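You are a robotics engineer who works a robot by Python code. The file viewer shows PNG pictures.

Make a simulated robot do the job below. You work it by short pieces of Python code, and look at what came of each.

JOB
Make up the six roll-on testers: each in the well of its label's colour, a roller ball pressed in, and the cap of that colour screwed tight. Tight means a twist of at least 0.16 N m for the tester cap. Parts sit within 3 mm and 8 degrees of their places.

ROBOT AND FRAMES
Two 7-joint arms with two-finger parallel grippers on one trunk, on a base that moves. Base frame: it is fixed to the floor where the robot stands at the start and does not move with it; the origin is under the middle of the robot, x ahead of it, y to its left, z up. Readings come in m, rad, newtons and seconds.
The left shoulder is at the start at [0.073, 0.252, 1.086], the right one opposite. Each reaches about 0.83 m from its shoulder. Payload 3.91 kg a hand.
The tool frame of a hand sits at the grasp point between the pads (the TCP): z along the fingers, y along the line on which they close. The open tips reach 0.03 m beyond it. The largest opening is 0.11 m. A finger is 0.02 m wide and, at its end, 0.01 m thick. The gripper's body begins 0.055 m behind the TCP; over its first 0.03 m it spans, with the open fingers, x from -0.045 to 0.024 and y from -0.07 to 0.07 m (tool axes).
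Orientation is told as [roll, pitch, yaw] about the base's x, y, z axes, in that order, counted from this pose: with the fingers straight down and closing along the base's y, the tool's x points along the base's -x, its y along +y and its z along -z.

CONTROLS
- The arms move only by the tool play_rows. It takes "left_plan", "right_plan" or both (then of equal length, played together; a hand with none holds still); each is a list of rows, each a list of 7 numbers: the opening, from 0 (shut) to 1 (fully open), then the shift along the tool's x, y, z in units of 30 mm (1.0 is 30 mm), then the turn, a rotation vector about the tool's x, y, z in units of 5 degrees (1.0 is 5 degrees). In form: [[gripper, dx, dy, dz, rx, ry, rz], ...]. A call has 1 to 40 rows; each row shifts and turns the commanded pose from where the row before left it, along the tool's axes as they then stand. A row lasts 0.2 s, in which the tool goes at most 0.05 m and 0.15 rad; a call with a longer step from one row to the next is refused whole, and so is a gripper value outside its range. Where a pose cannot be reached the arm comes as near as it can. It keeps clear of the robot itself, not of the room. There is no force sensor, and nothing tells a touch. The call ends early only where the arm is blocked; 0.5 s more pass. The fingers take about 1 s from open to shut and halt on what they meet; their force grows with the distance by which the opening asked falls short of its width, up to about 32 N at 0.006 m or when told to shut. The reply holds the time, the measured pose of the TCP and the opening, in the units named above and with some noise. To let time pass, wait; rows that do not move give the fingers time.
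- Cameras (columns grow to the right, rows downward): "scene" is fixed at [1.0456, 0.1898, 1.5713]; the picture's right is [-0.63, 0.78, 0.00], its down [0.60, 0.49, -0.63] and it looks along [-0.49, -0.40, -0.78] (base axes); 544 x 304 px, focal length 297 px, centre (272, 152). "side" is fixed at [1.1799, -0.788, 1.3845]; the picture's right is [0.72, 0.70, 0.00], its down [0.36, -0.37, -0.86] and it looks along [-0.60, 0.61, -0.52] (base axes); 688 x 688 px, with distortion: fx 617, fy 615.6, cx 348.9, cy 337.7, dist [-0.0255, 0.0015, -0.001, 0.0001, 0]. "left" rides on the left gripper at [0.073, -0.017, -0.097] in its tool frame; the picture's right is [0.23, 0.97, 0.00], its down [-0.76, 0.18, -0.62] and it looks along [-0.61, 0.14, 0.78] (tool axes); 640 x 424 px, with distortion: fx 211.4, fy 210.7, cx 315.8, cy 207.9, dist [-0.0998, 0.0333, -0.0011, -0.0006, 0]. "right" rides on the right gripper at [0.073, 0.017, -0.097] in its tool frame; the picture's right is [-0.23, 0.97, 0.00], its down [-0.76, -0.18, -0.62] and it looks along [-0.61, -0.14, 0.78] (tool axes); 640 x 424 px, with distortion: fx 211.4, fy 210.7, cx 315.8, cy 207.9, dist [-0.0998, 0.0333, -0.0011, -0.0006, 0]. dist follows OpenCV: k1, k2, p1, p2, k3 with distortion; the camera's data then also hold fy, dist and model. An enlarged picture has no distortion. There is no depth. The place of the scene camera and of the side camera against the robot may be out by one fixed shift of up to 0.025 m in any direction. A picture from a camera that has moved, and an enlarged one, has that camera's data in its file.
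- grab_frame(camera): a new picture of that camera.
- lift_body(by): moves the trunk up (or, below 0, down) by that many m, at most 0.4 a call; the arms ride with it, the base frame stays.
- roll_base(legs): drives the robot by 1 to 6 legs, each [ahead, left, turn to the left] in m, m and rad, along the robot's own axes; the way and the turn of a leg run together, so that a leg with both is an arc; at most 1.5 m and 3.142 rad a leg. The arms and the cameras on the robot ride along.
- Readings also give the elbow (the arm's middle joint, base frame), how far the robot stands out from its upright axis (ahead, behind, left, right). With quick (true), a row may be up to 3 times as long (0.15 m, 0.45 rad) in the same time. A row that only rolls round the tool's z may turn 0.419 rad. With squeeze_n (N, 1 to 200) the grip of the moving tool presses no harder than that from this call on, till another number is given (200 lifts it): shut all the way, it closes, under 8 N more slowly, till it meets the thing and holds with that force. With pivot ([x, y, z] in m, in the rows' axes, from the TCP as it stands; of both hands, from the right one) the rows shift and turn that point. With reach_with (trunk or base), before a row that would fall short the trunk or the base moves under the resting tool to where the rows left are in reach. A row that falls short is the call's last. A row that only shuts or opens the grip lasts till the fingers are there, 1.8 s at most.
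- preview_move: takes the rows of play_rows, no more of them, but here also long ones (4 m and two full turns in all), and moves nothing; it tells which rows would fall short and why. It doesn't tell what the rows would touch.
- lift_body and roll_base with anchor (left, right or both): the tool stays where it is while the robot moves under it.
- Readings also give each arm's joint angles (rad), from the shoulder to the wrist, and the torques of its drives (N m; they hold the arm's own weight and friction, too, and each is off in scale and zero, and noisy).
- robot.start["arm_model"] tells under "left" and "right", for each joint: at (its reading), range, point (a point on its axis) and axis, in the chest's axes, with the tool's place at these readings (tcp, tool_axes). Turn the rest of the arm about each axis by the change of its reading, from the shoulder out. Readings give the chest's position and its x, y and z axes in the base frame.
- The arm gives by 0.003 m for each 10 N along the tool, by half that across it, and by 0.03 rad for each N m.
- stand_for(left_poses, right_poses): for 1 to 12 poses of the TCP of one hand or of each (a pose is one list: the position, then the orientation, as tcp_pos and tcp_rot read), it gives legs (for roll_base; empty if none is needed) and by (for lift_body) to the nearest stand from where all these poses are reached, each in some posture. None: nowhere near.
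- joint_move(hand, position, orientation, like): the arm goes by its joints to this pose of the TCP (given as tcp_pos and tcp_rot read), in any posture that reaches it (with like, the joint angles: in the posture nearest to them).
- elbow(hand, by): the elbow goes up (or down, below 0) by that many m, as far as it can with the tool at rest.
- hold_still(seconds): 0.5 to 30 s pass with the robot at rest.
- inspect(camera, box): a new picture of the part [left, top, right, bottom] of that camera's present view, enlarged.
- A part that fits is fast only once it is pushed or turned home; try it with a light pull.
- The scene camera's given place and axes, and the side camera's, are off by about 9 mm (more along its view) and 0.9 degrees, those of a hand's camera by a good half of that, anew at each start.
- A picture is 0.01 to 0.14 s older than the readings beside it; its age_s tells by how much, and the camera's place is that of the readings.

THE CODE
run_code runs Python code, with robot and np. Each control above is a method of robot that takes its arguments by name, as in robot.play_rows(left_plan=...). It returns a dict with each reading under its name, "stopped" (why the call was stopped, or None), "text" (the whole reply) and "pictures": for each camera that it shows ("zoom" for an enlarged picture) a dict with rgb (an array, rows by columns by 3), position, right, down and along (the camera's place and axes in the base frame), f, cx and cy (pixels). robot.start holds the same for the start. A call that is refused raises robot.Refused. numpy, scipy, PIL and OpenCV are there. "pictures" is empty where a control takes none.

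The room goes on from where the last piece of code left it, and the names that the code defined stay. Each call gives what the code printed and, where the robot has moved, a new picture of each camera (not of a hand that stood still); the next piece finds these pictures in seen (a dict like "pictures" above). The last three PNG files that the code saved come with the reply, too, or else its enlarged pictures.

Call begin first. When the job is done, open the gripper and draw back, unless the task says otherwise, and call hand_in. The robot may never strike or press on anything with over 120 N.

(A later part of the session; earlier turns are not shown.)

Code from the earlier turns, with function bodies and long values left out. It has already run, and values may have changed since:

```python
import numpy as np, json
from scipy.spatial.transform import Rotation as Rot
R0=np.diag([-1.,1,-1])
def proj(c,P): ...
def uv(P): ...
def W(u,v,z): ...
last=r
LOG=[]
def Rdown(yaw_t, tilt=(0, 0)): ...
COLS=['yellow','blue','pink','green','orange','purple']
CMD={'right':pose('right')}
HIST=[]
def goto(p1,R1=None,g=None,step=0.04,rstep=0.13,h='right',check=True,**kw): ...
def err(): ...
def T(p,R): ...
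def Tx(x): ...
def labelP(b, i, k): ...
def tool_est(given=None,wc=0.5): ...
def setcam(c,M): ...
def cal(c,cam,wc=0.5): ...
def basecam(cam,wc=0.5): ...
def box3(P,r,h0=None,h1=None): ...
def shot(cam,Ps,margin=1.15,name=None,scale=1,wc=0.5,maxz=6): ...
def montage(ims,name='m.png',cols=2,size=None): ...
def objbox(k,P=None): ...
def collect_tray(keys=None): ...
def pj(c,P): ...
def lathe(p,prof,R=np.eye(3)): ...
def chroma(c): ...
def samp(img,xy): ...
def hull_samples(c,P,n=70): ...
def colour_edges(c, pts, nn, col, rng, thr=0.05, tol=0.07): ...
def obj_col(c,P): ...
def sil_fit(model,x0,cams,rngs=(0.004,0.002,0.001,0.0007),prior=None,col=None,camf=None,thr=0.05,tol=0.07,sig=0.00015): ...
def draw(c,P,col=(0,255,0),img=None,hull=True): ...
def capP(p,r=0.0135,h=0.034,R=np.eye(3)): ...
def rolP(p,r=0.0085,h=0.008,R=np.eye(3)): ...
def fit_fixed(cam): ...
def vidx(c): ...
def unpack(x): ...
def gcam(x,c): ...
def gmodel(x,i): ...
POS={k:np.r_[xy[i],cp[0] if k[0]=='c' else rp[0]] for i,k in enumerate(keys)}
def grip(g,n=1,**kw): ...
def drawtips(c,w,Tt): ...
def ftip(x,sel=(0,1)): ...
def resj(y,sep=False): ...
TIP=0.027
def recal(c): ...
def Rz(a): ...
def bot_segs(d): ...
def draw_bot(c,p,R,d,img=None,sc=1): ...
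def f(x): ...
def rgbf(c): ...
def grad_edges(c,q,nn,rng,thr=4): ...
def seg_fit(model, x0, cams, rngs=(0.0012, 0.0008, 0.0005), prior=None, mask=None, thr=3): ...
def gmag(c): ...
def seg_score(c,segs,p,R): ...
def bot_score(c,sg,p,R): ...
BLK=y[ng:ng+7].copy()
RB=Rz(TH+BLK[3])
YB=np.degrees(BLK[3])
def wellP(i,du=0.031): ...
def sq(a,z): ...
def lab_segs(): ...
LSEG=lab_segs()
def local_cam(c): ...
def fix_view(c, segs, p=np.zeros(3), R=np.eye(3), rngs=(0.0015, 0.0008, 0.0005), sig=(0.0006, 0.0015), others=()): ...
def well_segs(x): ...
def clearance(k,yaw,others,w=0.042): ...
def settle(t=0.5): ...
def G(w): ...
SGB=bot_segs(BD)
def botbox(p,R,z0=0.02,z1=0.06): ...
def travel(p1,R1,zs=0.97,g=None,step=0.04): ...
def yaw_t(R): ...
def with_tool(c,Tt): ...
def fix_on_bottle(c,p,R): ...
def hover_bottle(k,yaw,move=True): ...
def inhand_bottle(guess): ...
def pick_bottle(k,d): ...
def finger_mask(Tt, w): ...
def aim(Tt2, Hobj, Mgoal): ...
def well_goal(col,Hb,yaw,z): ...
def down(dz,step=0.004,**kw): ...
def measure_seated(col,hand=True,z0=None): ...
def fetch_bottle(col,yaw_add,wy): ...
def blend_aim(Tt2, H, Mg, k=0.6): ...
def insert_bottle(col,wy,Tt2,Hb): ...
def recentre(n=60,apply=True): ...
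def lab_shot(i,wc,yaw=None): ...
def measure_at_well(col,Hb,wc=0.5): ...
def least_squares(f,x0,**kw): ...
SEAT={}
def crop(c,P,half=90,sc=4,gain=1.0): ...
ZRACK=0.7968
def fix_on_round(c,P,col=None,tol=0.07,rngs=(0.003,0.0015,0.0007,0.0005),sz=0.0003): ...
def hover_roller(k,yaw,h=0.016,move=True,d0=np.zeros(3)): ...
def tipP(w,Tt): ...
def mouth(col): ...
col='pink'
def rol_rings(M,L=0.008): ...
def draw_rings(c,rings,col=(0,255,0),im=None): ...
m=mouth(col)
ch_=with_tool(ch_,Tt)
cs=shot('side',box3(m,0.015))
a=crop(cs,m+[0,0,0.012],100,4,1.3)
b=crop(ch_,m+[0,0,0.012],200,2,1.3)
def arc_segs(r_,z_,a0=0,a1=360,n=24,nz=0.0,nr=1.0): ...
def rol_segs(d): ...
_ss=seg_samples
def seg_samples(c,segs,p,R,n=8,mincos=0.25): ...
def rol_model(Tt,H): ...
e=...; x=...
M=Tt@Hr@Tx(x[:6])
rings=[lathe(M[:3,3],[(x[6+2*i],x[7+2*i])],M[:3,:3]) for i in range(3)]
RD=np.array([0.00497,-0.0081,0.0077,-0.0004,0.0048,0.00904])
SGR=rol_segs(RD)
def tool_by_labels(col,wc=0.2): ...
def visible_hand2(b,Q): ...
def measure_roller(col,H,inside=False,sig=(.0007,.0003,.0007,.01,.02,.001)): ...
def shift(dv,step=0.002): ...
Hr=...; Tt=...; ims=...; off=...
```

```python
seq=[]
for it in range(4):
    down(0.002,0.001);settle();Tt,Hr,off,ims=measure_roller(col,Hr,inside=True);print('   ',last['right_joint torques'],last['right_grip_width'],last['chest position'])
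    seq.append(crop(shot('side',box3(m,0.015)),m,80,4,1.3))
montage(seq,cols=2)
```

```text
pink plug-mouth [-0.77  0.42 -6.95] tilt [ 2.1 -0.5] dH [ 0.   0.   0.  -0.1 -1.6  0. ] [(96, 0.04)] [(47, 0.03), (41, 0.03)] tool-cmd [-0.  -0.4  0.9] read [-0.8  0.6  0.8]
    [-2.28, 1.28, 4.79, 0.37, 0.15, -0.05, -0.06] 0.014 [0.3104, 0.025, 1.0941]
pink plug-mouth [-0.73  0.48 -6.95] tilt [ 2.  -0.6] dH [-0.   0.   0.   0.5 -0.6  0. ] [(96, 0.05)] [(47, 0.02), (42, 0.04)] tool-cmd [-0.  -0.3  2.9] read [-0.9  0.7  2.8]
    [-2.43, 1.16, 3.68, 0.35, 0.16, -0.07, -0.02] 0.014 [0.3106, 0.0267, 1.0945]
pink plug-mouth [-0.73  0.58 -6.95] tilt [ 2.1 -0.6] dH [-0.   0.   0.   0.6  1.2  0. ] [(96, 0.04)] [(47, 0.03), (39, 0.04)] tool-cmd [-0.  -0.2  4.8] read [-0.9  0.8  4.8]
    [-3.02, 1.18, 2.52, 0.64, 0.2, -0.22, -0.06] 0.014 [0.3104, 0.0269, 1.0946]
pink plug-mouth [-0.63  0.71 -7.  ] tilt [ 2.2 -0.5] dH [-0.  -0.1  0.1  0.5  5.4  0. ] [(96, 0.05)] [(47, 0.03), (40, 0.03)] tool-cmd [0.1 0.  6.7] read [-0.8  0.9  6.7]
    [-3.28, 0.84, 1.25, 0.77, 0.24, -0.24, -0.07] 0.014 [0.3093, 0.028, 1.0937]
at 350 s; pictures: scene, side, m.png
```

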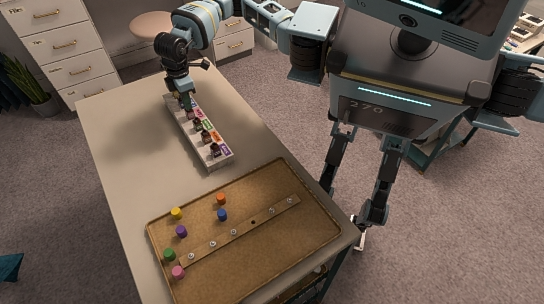

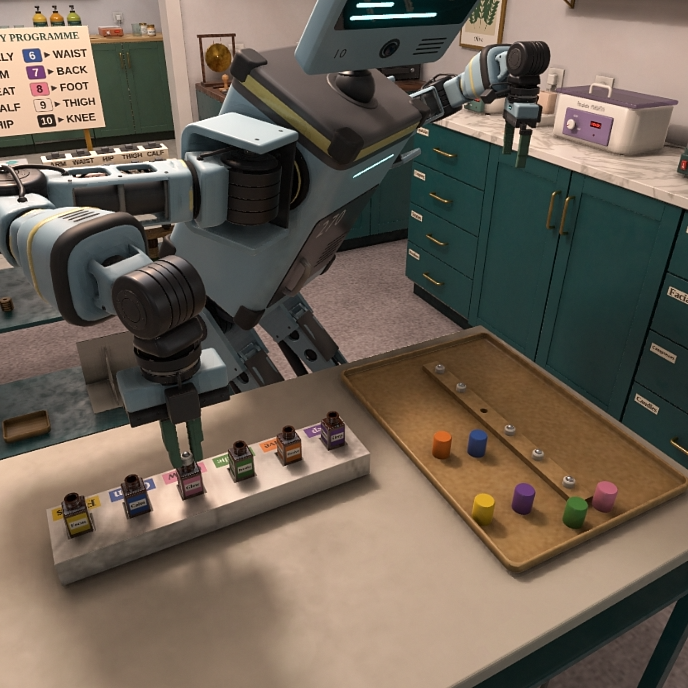

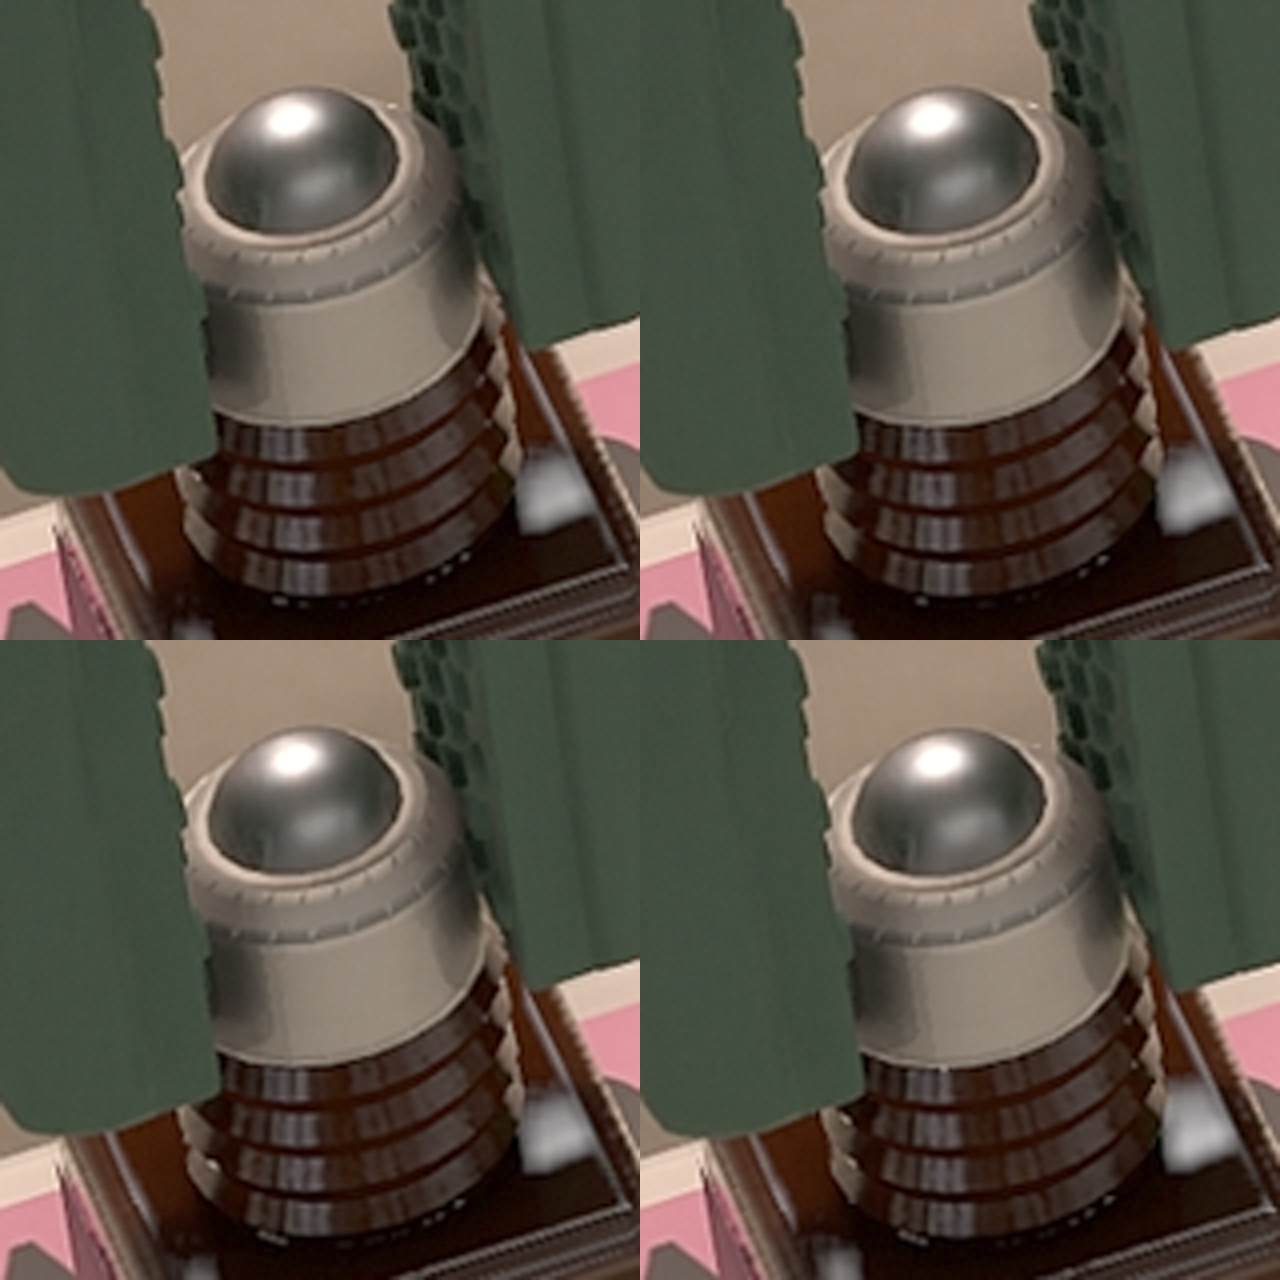

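```python
def bottle_now(col,dz=0.0,cams=('side',)):
    M=SEAT[col];bx=botbox(M[:3,3],M[:3,:3],0.02,0.08);cs=[shot(c,bx) for c in cams]
    best=max((sum(bot_score(c,SGB,M[:3,3]+[0,0,t],M[:3,:3]) for c in cs),t) for t in np.arange(-0.001,0.009,0.0003))
    x,e=seg_fit(lambda x,c:(SGB,M[:3,3]+RB@x[:3],M[:3,:3]@Rot.from_rotvec(x[3:]).as_matrix()),[0,0,best[1],0,0,0],cs,rngs=(0.0008,0.0005),prior=lambda x:np.array(x)/[.0004,.0007,.01,.01,.01,.03])
    return x,e,cs[0]
print('before',bottle_now(col)[:2])
z0=Tt[2,3];shift(np.array([0,0,z0+0.002+0.005-CMD['right'][0][2]]),step=0.002);settle()
Tt,Hr,off,ims=measure_roller(col,Hr,inside=True)
x,e,c=bottle_now(col);print('after',x*1000,e)
montage([crop(c,m-[0,0,0.012],170,2,1.2)])
```

```text
before (array([-0.0012,  0.0004, -0.0011, -0.003 ,  0.0012, -0.0016]), [(64, 0.02)])
pink plug-mouth [-0.1   0.99 -2.68] tilt [ 2.5 -0.6] dH [ 0.   0.  -0.1 -1.2 -1.   0. ] [(96, 0.04)] [(47, 0.03), (42, 0.03)] tool-cmd [ 0.8  0.2 -2.6] read [ 0.5  0.2 -2.6]
after [ 0.0631  0.4039  4.3394  5.4722  9.9895 -9.6079] [(55, 0.02)]
at 353 s; pictures: scene, right, side, m.png
```

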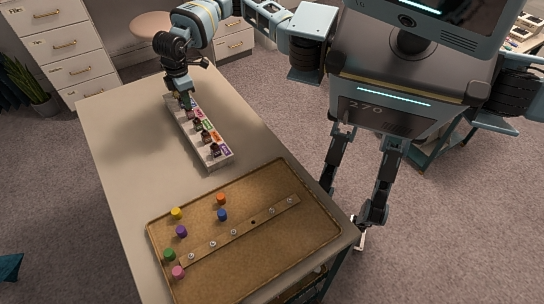

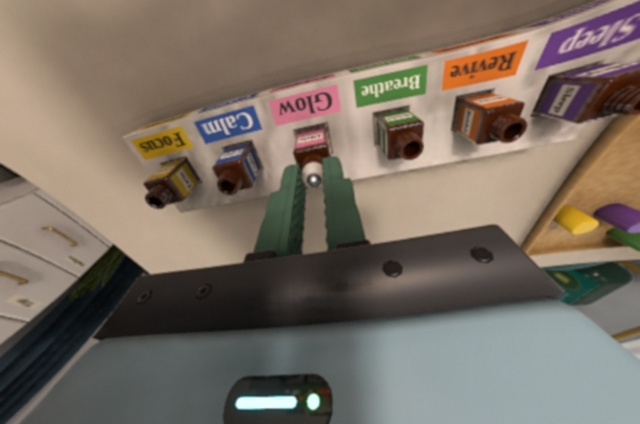

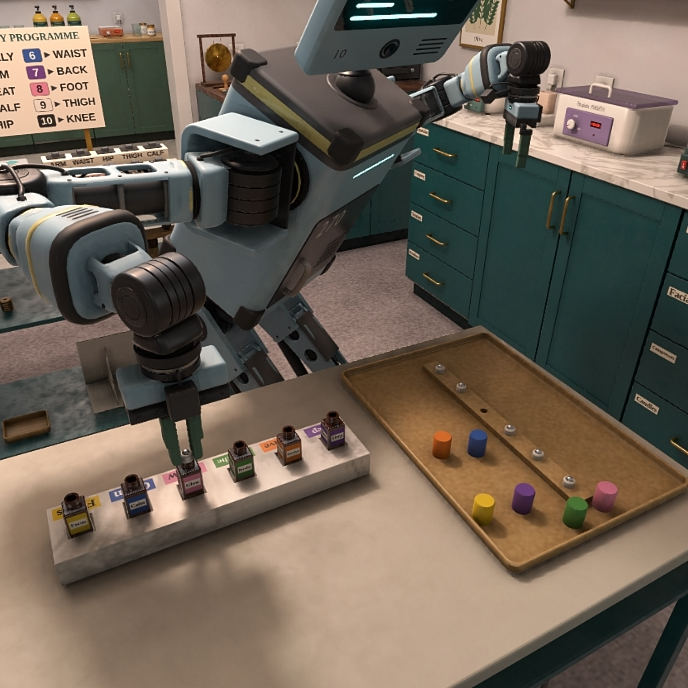

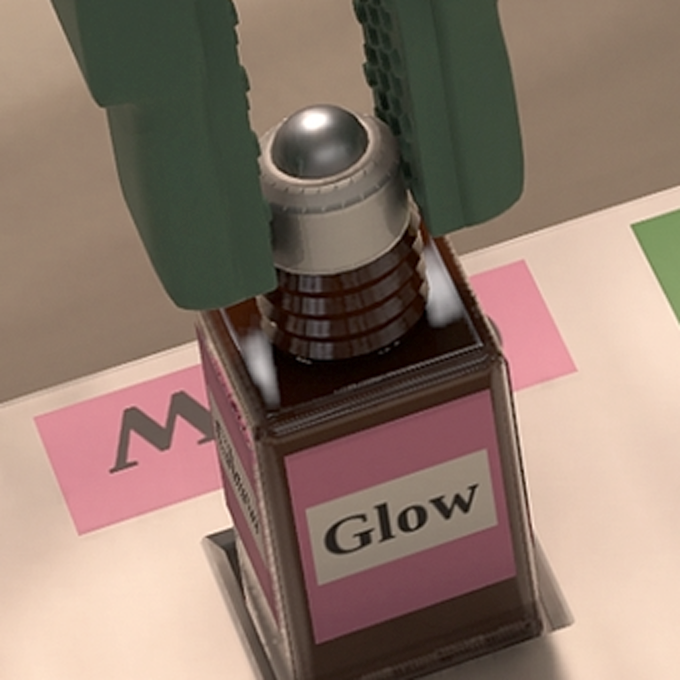

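```python
def setdown_release(off):
    down(off[2]+0.007+0.0007,0.002);settle();grip(G(0.030));down(-0.03,0.012)
setdown_release(off)
def pick_roller(k,yaw=0):
    c2,d,im=hover_roller(k,yaw,h=0.018,d0=W(-0.0004,0.0003,-0.001));goal=np.r_[POS[k][:2],ZRACK+TIP+0.002]
    assert np.abs(d).max()<0.006
    goto(goal+[0,0,0.001]-d*[.6,.6,1],step=0.005);settle()
    for it in range(5):
        c2,d2,im=hover_roller(k,yaw,move=False);o=c2['tool'][:3,3]-goal;print('  tool-goal',np.round(uv(o)*1000,2))
        if abs(o@CMD['right'][1][:,1])<0.0006 and np.abs(o).max()<0.0011: break
        assert np.abs(o).max()<0.005
        shift(-o*0.7);settle()
    Rt=c2['tool'][:3,:3];H=T([-(o@Rt[:,0]),0,TIP+0.002+o[2]-0.0003],R0.copy())
    w=grip(0,squeeze_n=20);w=grip(0,2);print('width',w)
    assert 0.013<w<0.016
    down(-0.012,0.002);down(-0.02,0.008);grip(0,2,squeeze_n=200)
    return H
WY={'yellow':-15,'blue':-4,'pink':0,'green':0,'orange':5,'purple':10}
def carry_roller(col,H):
    Tn=T(mouth(col)+[0,0,0.019],Rdown(WY[col]+YB)@R0)@np.linalg.inv(H)
    travel(Tn[:3,3],Tn[:3,:3],zs=0.95);settle();print(last['right_joint angles'],last['right_elbow'],last['right_grip_width'])
    Tt,H,off,ims=measure_roller(col,H)
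    return measure_roller(col,H)
H=pick_roller('r3');col='green';Tt,Hr,off,ims=carry_roller(col,H);montage(ims)
```

```text
hover r3 true-cmd mm [-0.08  0.92 -1.72] [(70, 0.09)] (array([ 0.7,  1.2, -0.8]), array([ 1. , -4. ,  2.4])) [1.854, 0.869, -1.384, 1.716, -1.735, 1.583, -1.686] [0.6932, -0.3628, 1.0357]
hover r3 true-cmd mm [-0.71 -0.4  -1.83] [(61, 0.07)] (array([ 0.9, -0.3, -2.3]), array([ 1. , -4. ,  2.4])) [1.829, 0.871, -1.395, 1.716, -1.754, 1.557, -1.688] [0.6905, -0.3649, 1.0251]
  tool-goal [-0.67 -0.95  0.89]
hover r3 true-cmd mm [-0.57 -0.18 -1.27] [(60, 0.07)] (array([ 0.2, -0. , -1. ]), array([ 1. , -4. ,  2.4])) [1.829, 0.869, -1.395, 1.71, -1.754, 1.557, -1.689] [0.6897, -0.3652, 1.0259]
  tool-goal [-0.05 -0.07  0.83]
width 0.0143
[1.988, 2.065, -1.44, 2.183, -1.511, 1.559, -2.414] [0.3696, -0.5416, 1.1047] 0.0137
green plug-mouth [ 0.43 -0.43  9.06] tilt [-0.  -0.1] dH [ 0.2  0.  -0.   0.4  1.1 -0. ] [(96, 0.03)] [(61, 0.03), (53, 0.04)] tool-cmd [ 0.2 -0.5 -1.8] read [-0.4 -0.3 -1.2]
green plug-mouth [ 0.46 -0.44  9.09] tilt [ 0.  -0.1] dH [ 0.  -0.   0.   0.4  0.4 -0. ] [(96, 0.03)] [(60, 0.03), (53, 0.05)] tool-cmd [ 0.2 -0.5 -1.8] read [-0.4 -0.3 -1.2]
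at 378 s; pictures: scene, right, side, m.png
```

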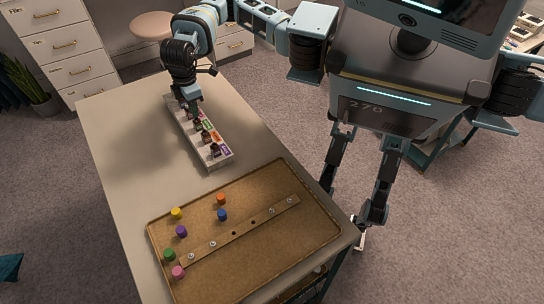

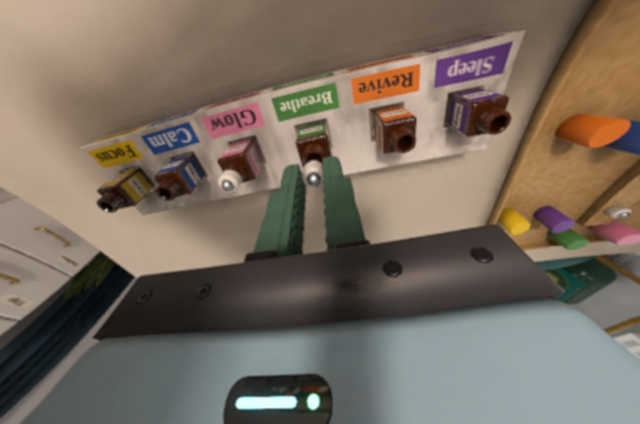

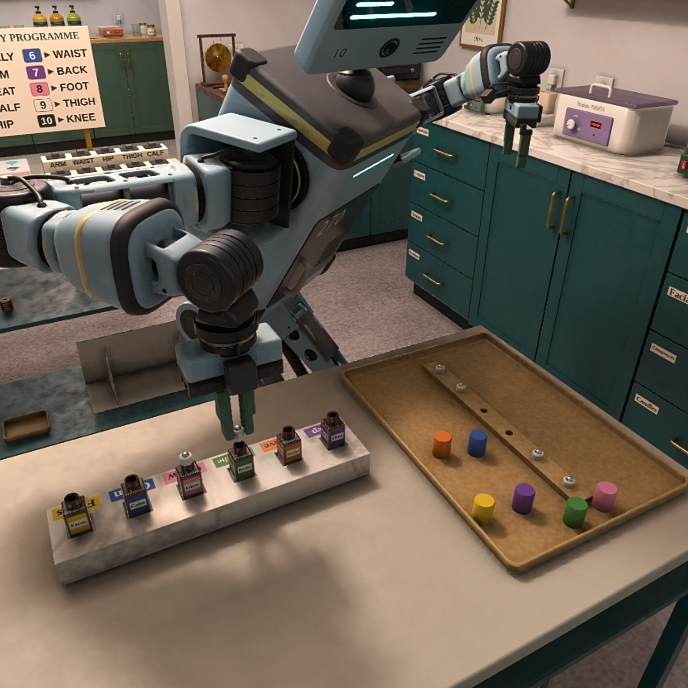

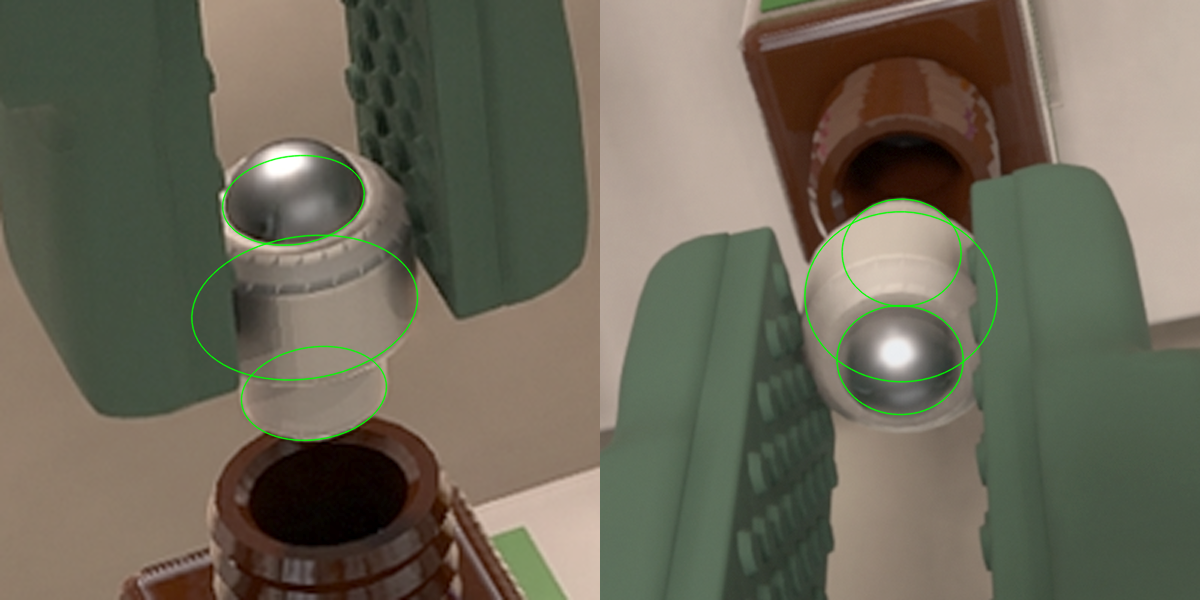

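```python
WY.update(orange=-15,purple=-20)
def insert_roller(col,H,off):
    m=mouth(col)
    for it in range(6):
        shift(-RB@((off-[0,0,0.002])*[0.6,0.6,0.9]));settle();Tt,H,off,ims=measure_roller(col,H)
        if np.hypot(*off[:2])<0.0007 and off[2]<0.0035: break
    else: raise RuntimeError('not aligned')
    down(off[2]+0.003,0.001);settle();Tt,H,off,ims=measure_roller(col,H,inside=True)
    assert off[2]<-0.0012 and abs((Tt@H)[2,2])>0.995,'caught'
    down(off[2]+0.007,0.001);settle();Tt,H,off,ims=measure_roller(col,H,inside=True);t0=np.array(last['right_joint torques'])
    assert off[2]<-0.005
    down(off[2]+0.007+0.0085,0.001);settle(0.8);Tt,H,off,ims=measure_roller(col,H,inside=True);print('   dtorque',np.array(last['right_joint torques'])-t0)
    pressed=crop(shot('side',box3(m,0.015)),m,80,4,1.3)
    z0=Tt[2,3];shift(np.array([0,0,z0+0.002+0.004-CMD['right'][0][2]]),step=0.002);settle()
    Tt,H,off,ims=measure_roller(col,H,inside=True)
    x,e,c=bottle_now(col);print('pull test: roller up',round(off[2]*1000+7,1),'bottle up',round(x[2]*1000,1),e)
    pulled=crop(c,m-[0,0,0.012],160,2,1.2)
    ok=off[2]+0.007>0.002 and x[2]>off[2]+0.007-0.0015
    if ok: setdown_release(off)
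    else: print('NOT FAST?')
    return ok,[pressed,pulled],H,off
ok,ims,Hr,off=insert_roller(col,Hr,off);montage(ims)
```

```text
green plug-mouth [ 0.52 -0.1   2.22] tilt [ 0.1 -0.2] dH [-0.   0.  -0.   1.1  1.3  0. ] [(96, 0.04)] [(60, 0.03), (53, 0.03)] tool-cmd [ 0.6 -0.4 -2.3] read [ 0.3  0.3 -2.8]
green plug-mouth [-0.7  -0.15 -3.51] tilt [ 2.4 -0.2] dH [-0.5  0.   0.   0.  41.4 -0. ] [(96, 0.03)] [(47, 0.03), (30, 0.05)] tool-cmd [ 0.2 -0.5 -2.8] read [ 0.6  0.3 -3.1]
green plug-mouth [-1.35  0.32 -5.67] tilt [ 2.4 -0.3] dH [ 0.1  0.  -0.1  1.1 -0.6 -0. ] [(96, 0.03)] [(47, 0.03), (33, 0.05)] tool-cmd [-0.5 -0.1 -1.4] read [-1.2 -0.2 -1.9]
green plug-mouth [-0.76  0.25 -7.92] tilt [ 3.4 -0.4] dH [ 0.1 -0.1  0.8  4.9 21.3 -0. ] [(96, 0.03)] [(47, 0.02), (34, 0.21)] tool-cmd [-0.1 -0.   5.4] read [0.1 0.2 4.2]
   dtorque [-2.57 -1.66 -5.61  0.58  0.14 -0.27  0.03]
green plug-mouth [-1.11  0.18 -4.15] tilt [ 3.2 -0.6] dH [-0.1  0.1  0.3  0.8 -7.6  0. ] [(96, 0.03)] [(47, 0.02), (34, 0.09)] tool-cmd [-0.2 -0.2 -2.5] read [ 0.1 -0.1 -1.8]
pull test: roller up 2.9 bottle up 4.1 [(64, 0.02)]
at 395 s; pictures: scene, right, side, m.png
```

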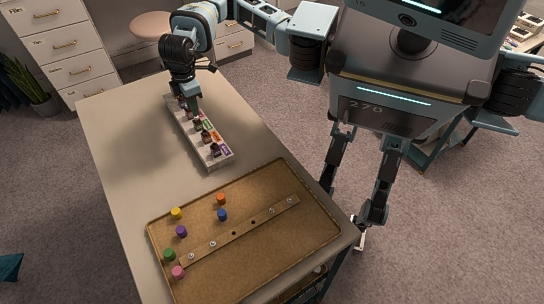

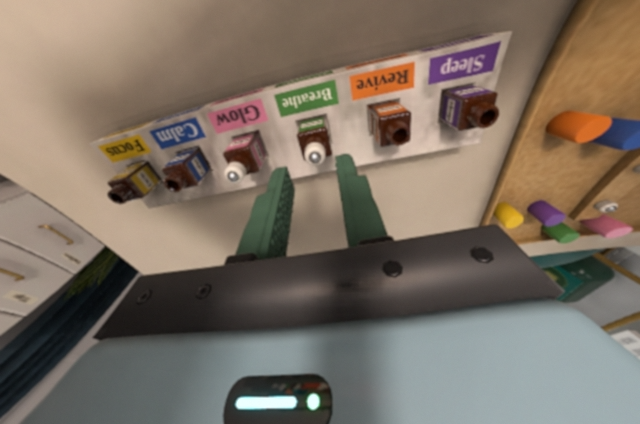

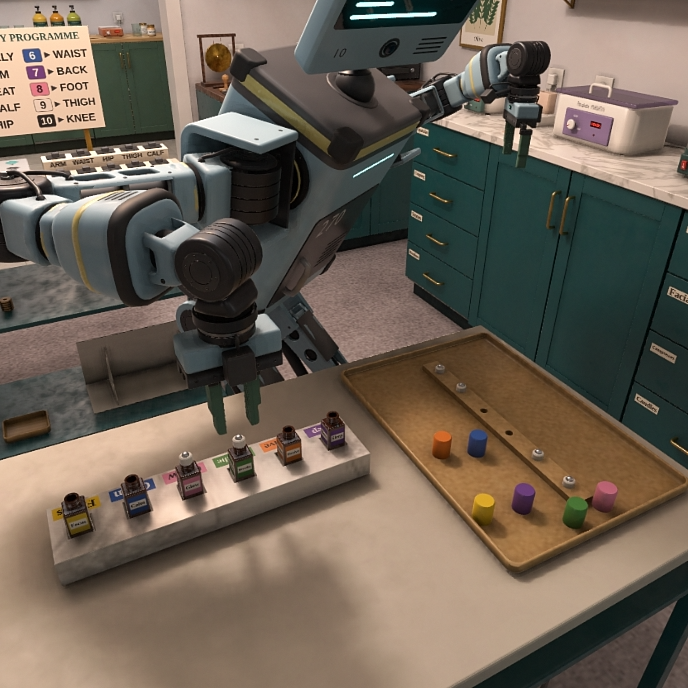

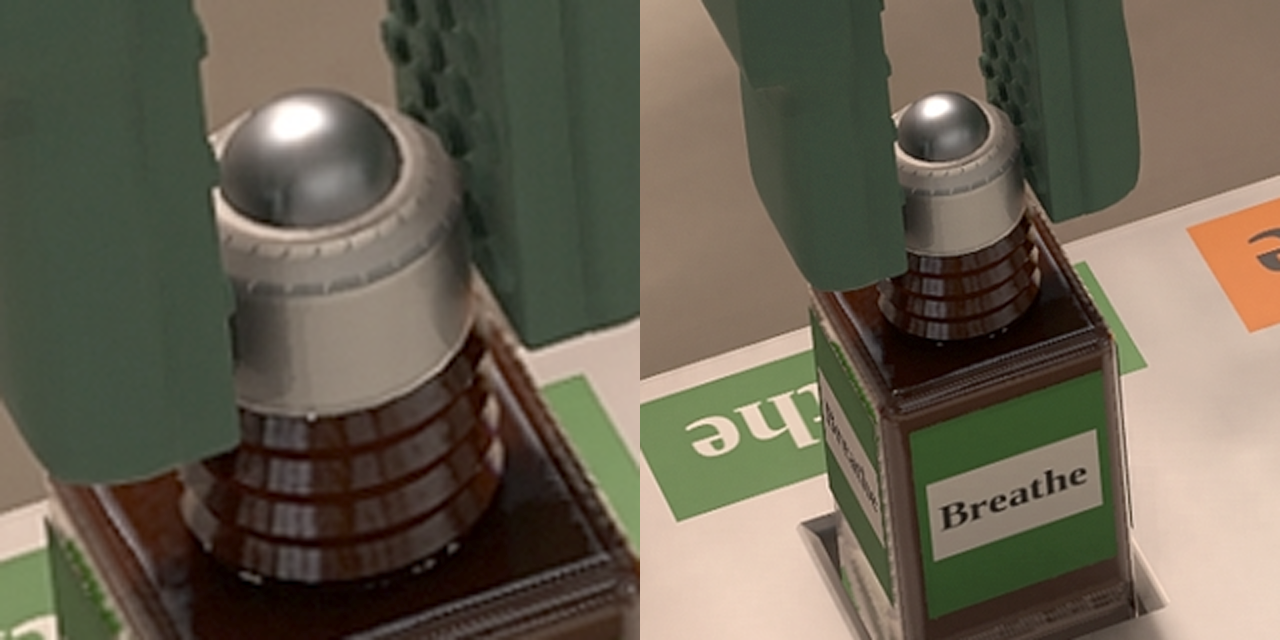

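```python
def do_roller(k,col):
    H=pick_roller(k);Tt,H,off,ims0=carry_roller(col,H)
    assert np.hypot(*off[:2])<0.004
    ok,ims,H,off=insert_roller(col,H,off)
    assert ok
    return [ims0[0]]+ims
def setdown_release(off):
    down(off[2]+0.007+0.0012,0.002);settle();grip(G(0.030));down(-0.03,0.012)
ims=do_roller('r4','orange');montage(ims,cols=3,size=450)
ims+=do_roller('r5','purple');montage(ims,cols=3,size=450)
```

```text
hover r4 true-cmd mm [-0.33  0.79 -2.25] [(68, 0.08)] (array([ 0.1,  0.8, -2.3]), array([ 2. ,  2. , -0.6])) [1.847, 0.812, -1.33, 1.466, -1.751, 1.599, -1.885] [0.7025, -0.3472, 1.0281]
hover r4 true-cmd mm [-0.21  0.79 -2.25] [(62, 0.07)] (array([-0.3, -0. , -2.1]), array([2. , 2. , 1.4])) [1.824, 0.808, -1.337, 1.459, -1.765, 1.574, -1.888] [0.7021, -0.3467, 1.0219]
  tool-goal [-0.01  0.32  0.99]
width 0.0146
[1.847, 1.929, -1.297, 2.267, -1.485, 1.529, -1.925] [0.4197, -0.5446, 1.1126] 0.0139
orange plug-mouth [-1.3   0.34  9.58] tilt [-0.2 -0.2] dH [ 0.3  0.1 -0.3  2.2 -0.4 -0. ] [(96, 0.04)] [(62, 0.02), (59, 0.06)] tool-cmd [-1.7  0.2 -1. ] read [-1.2  1.  -1.5]
orange plug-mouth [-1.3   0.35  9.58] tilt [-0.2 -0.3] dH [-0.   0.   0.   1.   0.4 -0. ] [(96, 0.04)] [(62, 0.02), (59, 0.05)] tool-cmd [-1.7  0.2 -1. ] read [-1.2  1.  -1.5]
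orange plug-mouth [ 0.37 -0.32  2.13] tilt [-0.2 -0.3] dH [ 0.   0.   0.   0.4 -1.2 -0. ] [(96, 0.03)] [(59, 0.03), (59, 0.04)] tool-cmd [-0.8 -0.2 -1.7] read [-0.4 -0.9 -2.4]
orange plug-mouth [ 1.27  0.01 -3.8 ] tilt [ 1.7 -0.9] dH [-0.4  0.1  0.   1.2 35.7 -0. ] [(96, 0.04)] [(47, 0.03), (38, 0.03)] tool-cmd [ 0.7 -0.1 -2.5] read [ 1.   0.6 -2.4]
orange plug-mouth [-0.26  0.16 -6.77] tilt [ 2.5 -1.2] dH [-0.1 -0.2  0.   2.4 11.6  0. ] [(96, 0.04)] [(46, 0.02), (37, 0.02)] tool-cmd [-0.5  0.1 -2.3] read [ 0.5  0.3 -4.1]
orange plug-mouth [-0.24  0.28 -7.6 ] tilt [ 2.5 -1.5] dH [ 0.2 -0.1 -0.1  4.1  5.6  0. ] [(96, 0.04)] [(47, 0.03), (43, 0.12)] tool-cmd [-0.8  0.3  5.7] read [-0.9  1.   5.4]
   dtorque [-2.71 -1.54 -4.45 -0.06 -0.26 -0.3   0.01]
orange plug-mouth [ 0.68 -0.16 -3.53] tilt [ 4.3 -1.9] dH [-0.2  0.1  0.1  0.  30.7 -0. ] [(96, 0.04)] [(47, 0.02), (45, 0.1)] tool-cmd [ 0.6 -0.2 -2.1] read [ 1.   0.5 -3.3]
pull test: roller up 3.5 bottle up 3.9 [(128, 0.02)]
hover r5 true-cmd mm [ 0.39  0.74 -1.76] [(68, 0.09)] (array([ 1. , -0.1, -1.2]), array([ 1. , -4. , -0.6])) [1.85, 0.709, -1.265, 1.154, -1.805, 1.614, -2.107] [0.7136, -0.3152, 1.0263]
hover r5 true-cmd mm [-0.87  1.3  -1.95] [(63, 0.06)] (array([-0.2,  0.7, -1.7]), array([ 1. , -4. , -0.6])) [1.827, 0.707, -1.271, 1.154, -1.813, 1.588, -2.103] [0.7112, -0.3162, 1.0185]
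  tool-goal [-1.11  0.85  0.81]
hover r5 true-cmd mm [-0.14  1.58 -1.83] [(62, 0.07)] (array([ 1.5,  1.6, -1.6]), array([ 1. , -4. , -0.6])) [1.827, 0.703, -1.271, 1.145, -1.813, 1.587, -2.11] [0.7136, -0.3185, 1.0172]
  tool-goal [0.4  0.53 0.36]
width 0.0145
[1.714, 1.74, -1.145, 2.299, -1.501, 1.55, -1.614] [0.4823, -0.5309, 1.1059] 0.0139
purple plug-mouth [-0.03  0.88  8.53] tilt [-0.1 -0.2] dH [ 0.3 -0.  -0.2 -0.1  0.5  0. ] [(64, 0.02)] [(60, 0.03), (59, 0.04)] tool-cmd [-0.4  0.9 -2.1] read [-0.1  0.1 -2.9]
purple plug-mouth [-0.03  0.88  8.53] tilt [-0.1 -0.2] dH [-0.  -0.  -0.  -0.1 -0.   0. ] [(64, 0.02)] [(59, 0.03), (59, 0.04)] tool-cmd [-0.4  0.9 -2.1] read [-0.1  0.1 -2.9]
purple plug-mouth [ 0.55 -0.17  3.36] tilt [-0.1 -0.2] dH [-0.  -0.   0.  -0.2  0.5 -0. ] [(64, 0.01)] [(58, 0.03), (59, 0.04)] tool-cmd [ 0.2  0.4 -1.4] read [ 1.4 -0.3 -2.1]
purple plug-mouth [-0.29  0.36 -3.55] tilt [ 2.1 -1.2] dH [-0.4  0.1 -0.1  3.9 42.1 -0. ] [(64, 0.02)] [(45, 0.03), (36, 0.04)] tool-cmd [ 0.1  0.5 -1.9] read [ 1.2  0.7 -2.9]
purple plug-mouth [-0.15  0.51 -6.84] tilt [ 2.  -1.6] dH [ 0.  -0.   0.   7.1 -1.4 -0. ] [(64, 0.02)] [(46, 0.03), (36, 0.04)] tool-cmd [ 0.2  0.7 -1.8] read [-0.7  0.2 -2.5]
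purple plug-mouth [-0.2   0.72 -7.  ] tilt [ 1.9 -1.7] dH [-0.  -0.   0.3  0.3  6.3 -0. ] [(64, 0.02)] [(47, 0.02), (37, 0.02)] tool-cmd [0.  0.9 6.5] read [-0.9  0.4  5.8]
   dtorque [-3.93 -3.05 -4.98  0.2  -0.01 -0.23  0.05]
purple plug-mouth [-0.91 -0.2  -3.5 ] tilt [ 2.  -1.7] dH [-0.   0.1  0.  -0.2 -5.3 -0. ] [(64, 0.02)] [(45, 0.02), (37, 0.04)] tool-cmd [-0.5 -0.2 -2.5] read [-0.3 -0.3 -3.3]
pull test: roller up 3.5 bottle up 3.5 [(128, 0.02)]
at 468 s; pictures: scene, right, side, m.png
```

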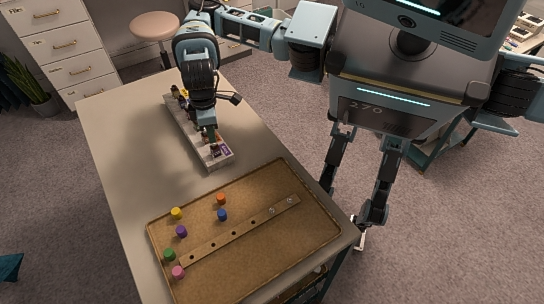

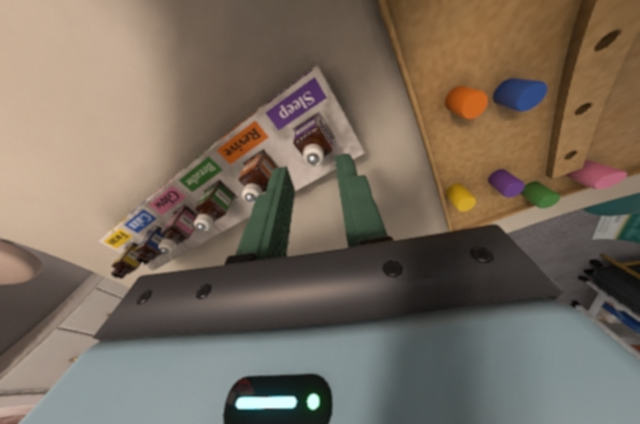

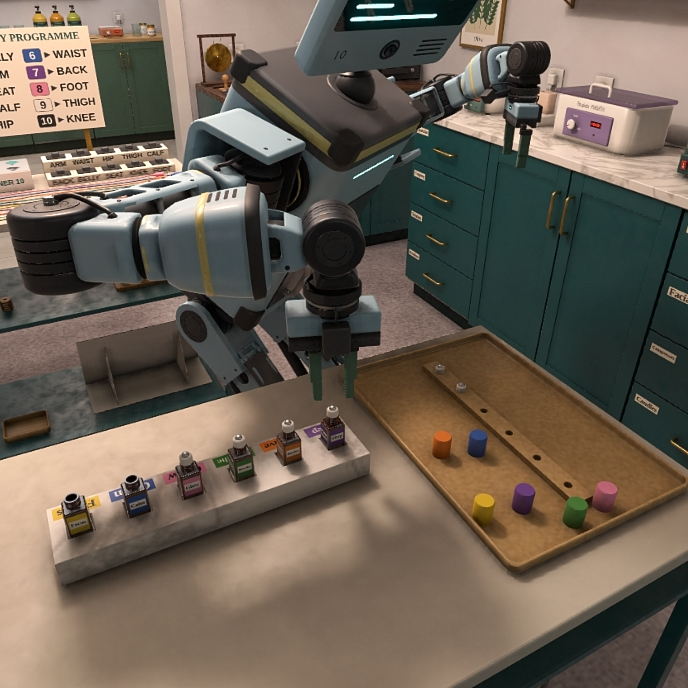

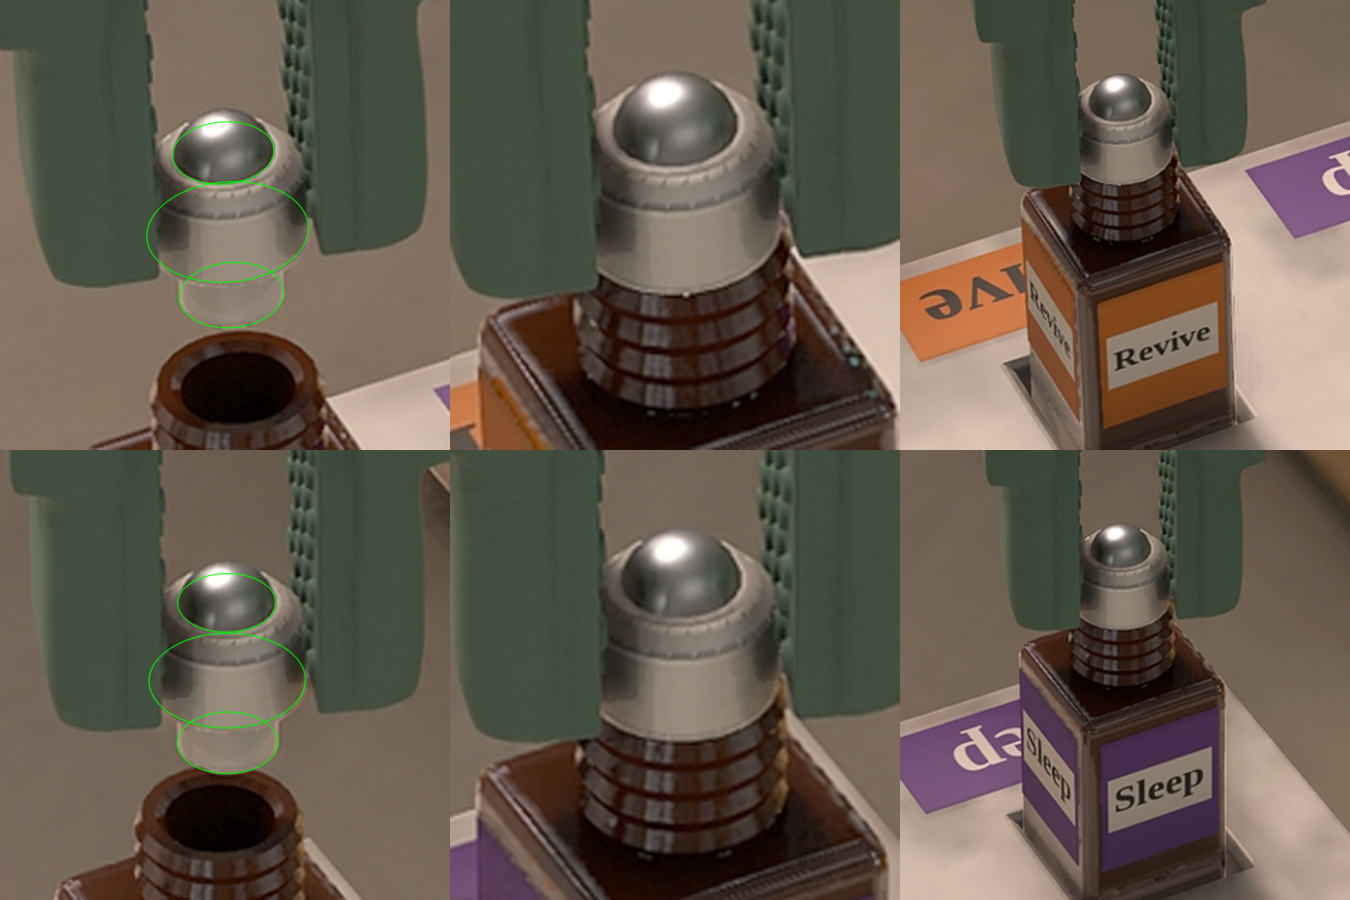

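```python
ims=do_roller('r1','blue');montage(ims,cols=3,size=450)
ims+=do_roller('r0','yellow');montage(ims,cols=3,size=450)
```

```text
hover r1 true-cmd mm [-0.51 -0.8  -4.91] [(59, 0.1)] (array([-0.4, -0.6, -4.6]), array([ 2. , -4. ,  0.4])) [1.833, 0.878, -1.443, 2.11, -1.765, 1.588, -1.299] [0.6879, -0.3659, 1.0292]
hover r1 true-cmd mm [-1.14  0.37 -1.25] [(55, 0.08)] (array([ 0.7,  0.9, -2. ]), array([ 2. , -4. ,  0.4])) [1.819, 0.871, -1.45, 2.101, -1.784, 1.576, -1.299] [0.691, -0.3662, 1.0256]
  tool-goal [-0.84  0.85  4.66]
hover r1 true-cmd mm [-0.31  0.19 -1.82] [(54, 0.08)] (array([-0. ,  0.4, -1.8]), array([ 2. , -4. ,  0.4])) [1.812, 0.873, -1.454, 2.096, -1.791, 1.571, -1.304] [0.689, -0.3634, 1.0207]
  tool-goal [0.58 0.08 0.83]
width 0.014
[2.026, 2.224, -1.489, 1.897, -1.518, 1.573, -2.793] [0.3181, -0.5324, 1.1018] 0.0138
blue plug-mouth [ 0.31 -0.17  7.87] tilt [0.4 0.2] dH [ 0.2 -0.2 -0.2  0.8  5.1 -0. ] [(96, 0.04)] [(63, 0.07), (66, 0.05)] tool-cmd [ 0.2  0.2 -2.9] read [-0.3  1.2 -4.5]
blue plug-mouth [ 0.3  -0.15  7.86] tilt [0.4 0.2] dH [-0.   0.  -0.  -0.   0.3 -0. ] [(96, 0.04)] [(62, 0.08), (66, 0.07)] tool-cmd [ 0.2  0.2 -2.9] read [-0.3  1.2 -4.5]
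blue plug-mouth [0.68 0.57 2.83] tilt [0.5 0.3] dH [-0.1  0.   0.  -2.1  1.8 -0. ] [(96, 0.04)] [(59, 0.08), (66, 0.05)] tool-cmd [ 0.9  0.8 -2.7] read [-0.3  1.3 -3.1]
blue plug-mouth [0.45 0.25 2.27] tilt [0.5 0.3] dH [ 0.   0.   0.   0.  -0.5 -0. ] [(96, 0.04)] [(60, 0.07), (66, 0.05)] tool-cmd [ 1.   0.8 -2.5] read [ 1.8  0.7 -3.2]
blue plug-mouth [-0.13 -0.07 -3.23] tilt [1.8 0.1] dH [-0.3  0.  -0.   1.7 24.9 -0. ] [(96, 0.04)] [(48, 0.07), (45, 0.07)] tool-cmd [ 0.9  0.4 -2.7] read [ 0.6  0.6 -4. ]
blue plug-mouth [-0.4   0.24 -6.91] tilt [ 1.9 -0.6] dH [-0.1  0.1  0.1  5.6  3.1  0. ] [(96, 0.04)] [(47, 0.05), (44, 0.06)] tool-cmd [ 0.7  0.4 -2.7] read [ 0.5  0.  -3.6]
blue plug-mouth [-0.58  0.43 -7.63] tilt [ 2.9 -0.7] dH [ 0.  -0.   0.8  1.8 23.8 -0. ] [(96, 0.04)] [(47, 0.02), (47, 0.06)] tool-cmd [0.4 0.6 4.4] read [-0.   1.2  3.8]
   dtorque [-1.4  -0.76 -5.53 -0.18  0.    0.01  0.04]
blue plug-mouth [-0.03 -0.38 -5.89] tilt [ 3.5 -0.8] dH [ 0.  -0.  -0.1  0.5  4.3 -0. ] [(96, 0.04)] [(47, 0.02), (44, 0.07)] tool-cmd [ 1.2 -0.3 -4.2] read [ 0.6  0.3 -5.2]
pull test: roller up 1.1 bottle up 1.7 [(64, 0.02)]
NOT FAST?
Traceback (most recent call last):
  File "code62", line 2, in <module>
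    ims=do_roller('r1','blue');montage(ims,cols=3,size=450)
  File "code61", line 6, in do_roller
    assert ok
           ^^
AssertionError
at 504 s; pictures: scene, right, side, 1115_zoom.png, 1116_zoom.png, 1117_zoom.png
```

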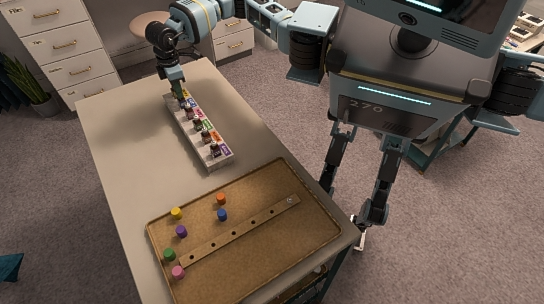

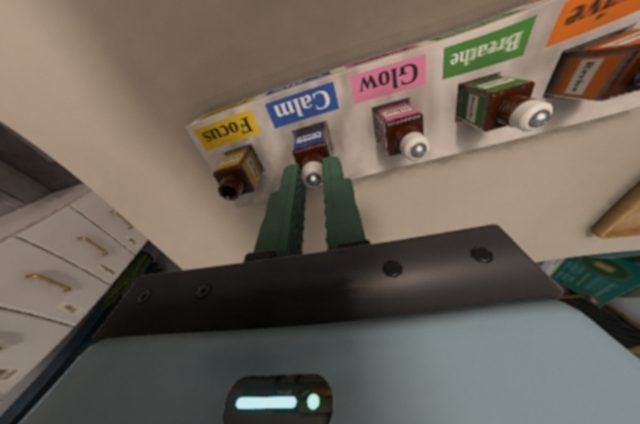

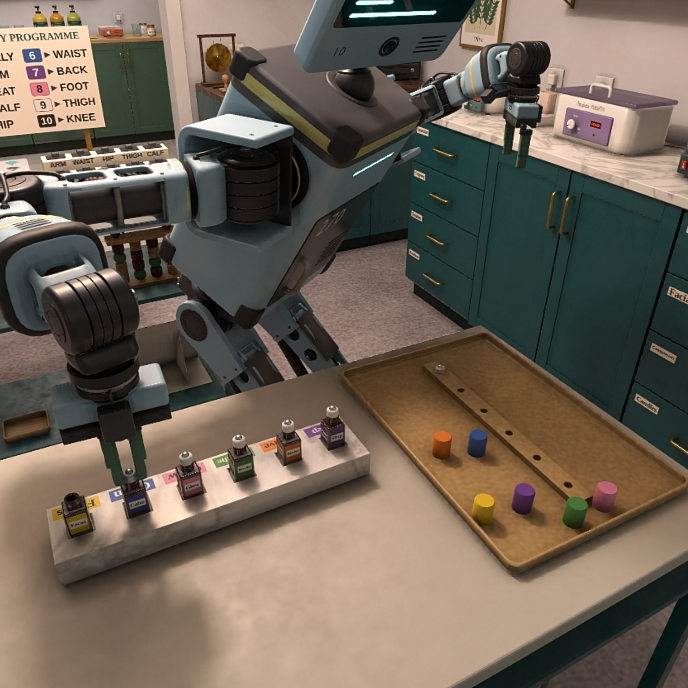

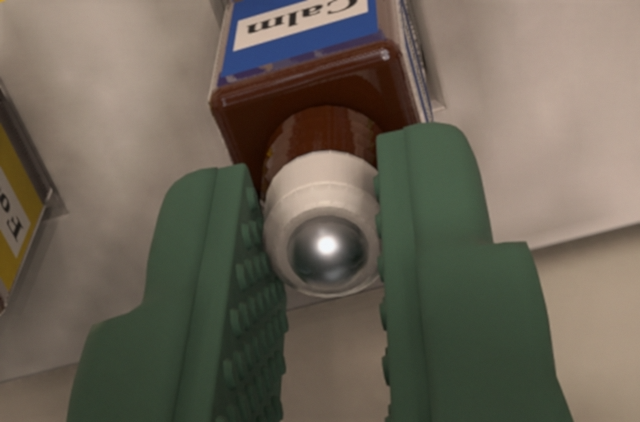

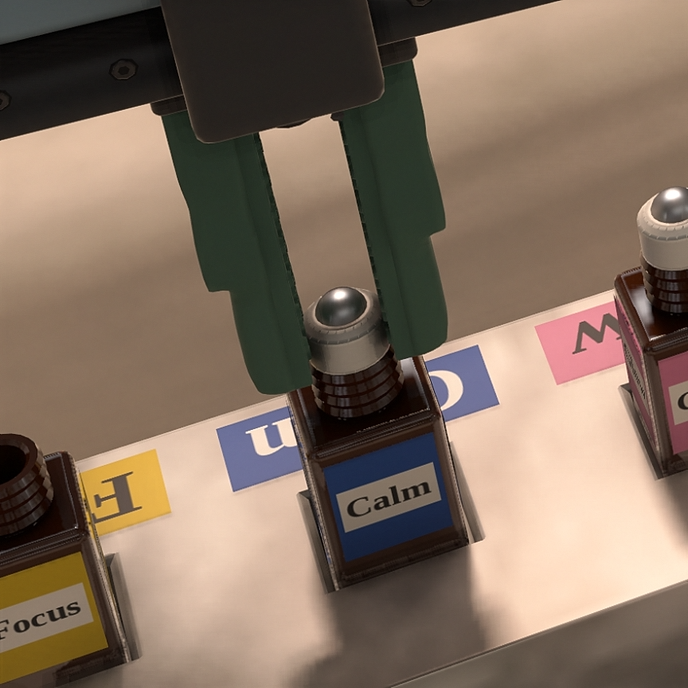

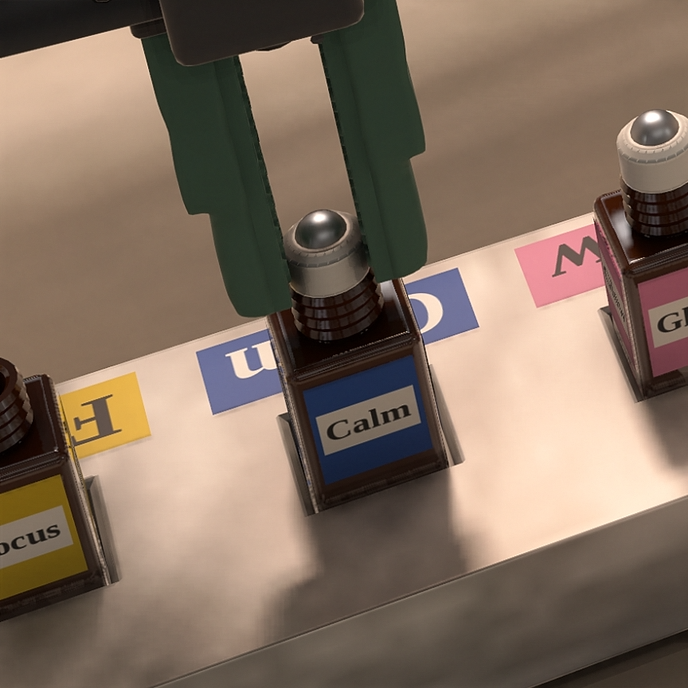

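```python
down(-0.003,0.001);settle();x,e,c=bottle_now('blue');print('blue bottle up',x[2]*1000,e)
a=crop(c,mouth('blue')-[0,0,0.012],160,2,1.2)
assert x[2]>0.0032
down(x[2]+0.0005,0.002);settle();print(bottle_now('blue')[0][2]*1000);grip(G(0.030));down(-0.03,0.012)
H=pick_roller('r0');col='yellow';Tt,Hr,off,ims=carry_roller(col,H);montage([a]+ims,cols=3,size=500)
```

```text
blue bottle up 3.895563486504966 [(64, 0.01)]
0.38780664360976885
hover r0 true-cmd mm [ 0.73  0.51 -4.67] [(61, 0.07)] (array([ 1.1,  1.5, -3.5]), array([-2. , -1. , -5.6])) [1.854, 0.819, -1.487, 2.257, -1.768, 1.602, -1.086] [0.6976, -0.3442, 1.0282]
hover r0 true-cmd mm [ 0.33 -0.1  -4.47] [(55, 0.07)] (array([ 0.2,  0.6, -2.9]), array([-2. , -3. , -5.6])) [1.833, 0.819, -1.503, 2.253, -1.799, 1.588, -1.087] [0.6993, -0.349, 1.0199]
  tool-goal [-0.11 -0.4   1.19]
hover r0 true-cmd mm [ 0.12 -0.38 -4.44] [(51, 0.09)] (array([ 0.1, -0.5, -3.4]), array([-2. , -3. , -5.6])) [1.831, 0.819, -1.503, 2.251, -1.803, 1.587, -1.087] [0.701, -0.3506, 1.019]
  tool-goal [-0.25 -0.4   0.39]
width 0.0143
[2.04, 2.238, -1.51, 1.695, -1.524, 1.574, -2.815] [0.3112, -0.53, 1.1006] 0.0141
yellow plug-mouth [2.06 0.04 7.51] tilt [-1.7 -0.5] dH [  0.4  -0.   -0.3  12.2 -29.5  -0. ] [(64, 0.02)] [(58, 0.08), (33, 0.12)] tool-cmd [ 1.5  0.  -3.1] read [ 0.7 -0.2 -4.7]
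yellow plug-mouth [ 2.18 -0.17  6.98] tilt [ 0.1 -0.3] dH [  0.4  -0.1  -0.5 -11.9  30.   -0. ] [(64, 0.02)] [(56, 0.04), (51, 0.03)] tool-cmd [ 1.5  0.  -3.1] read [ 0.7 -0.2 -4.7]
at 533 s; pictures: scene, right, side, m.png
```

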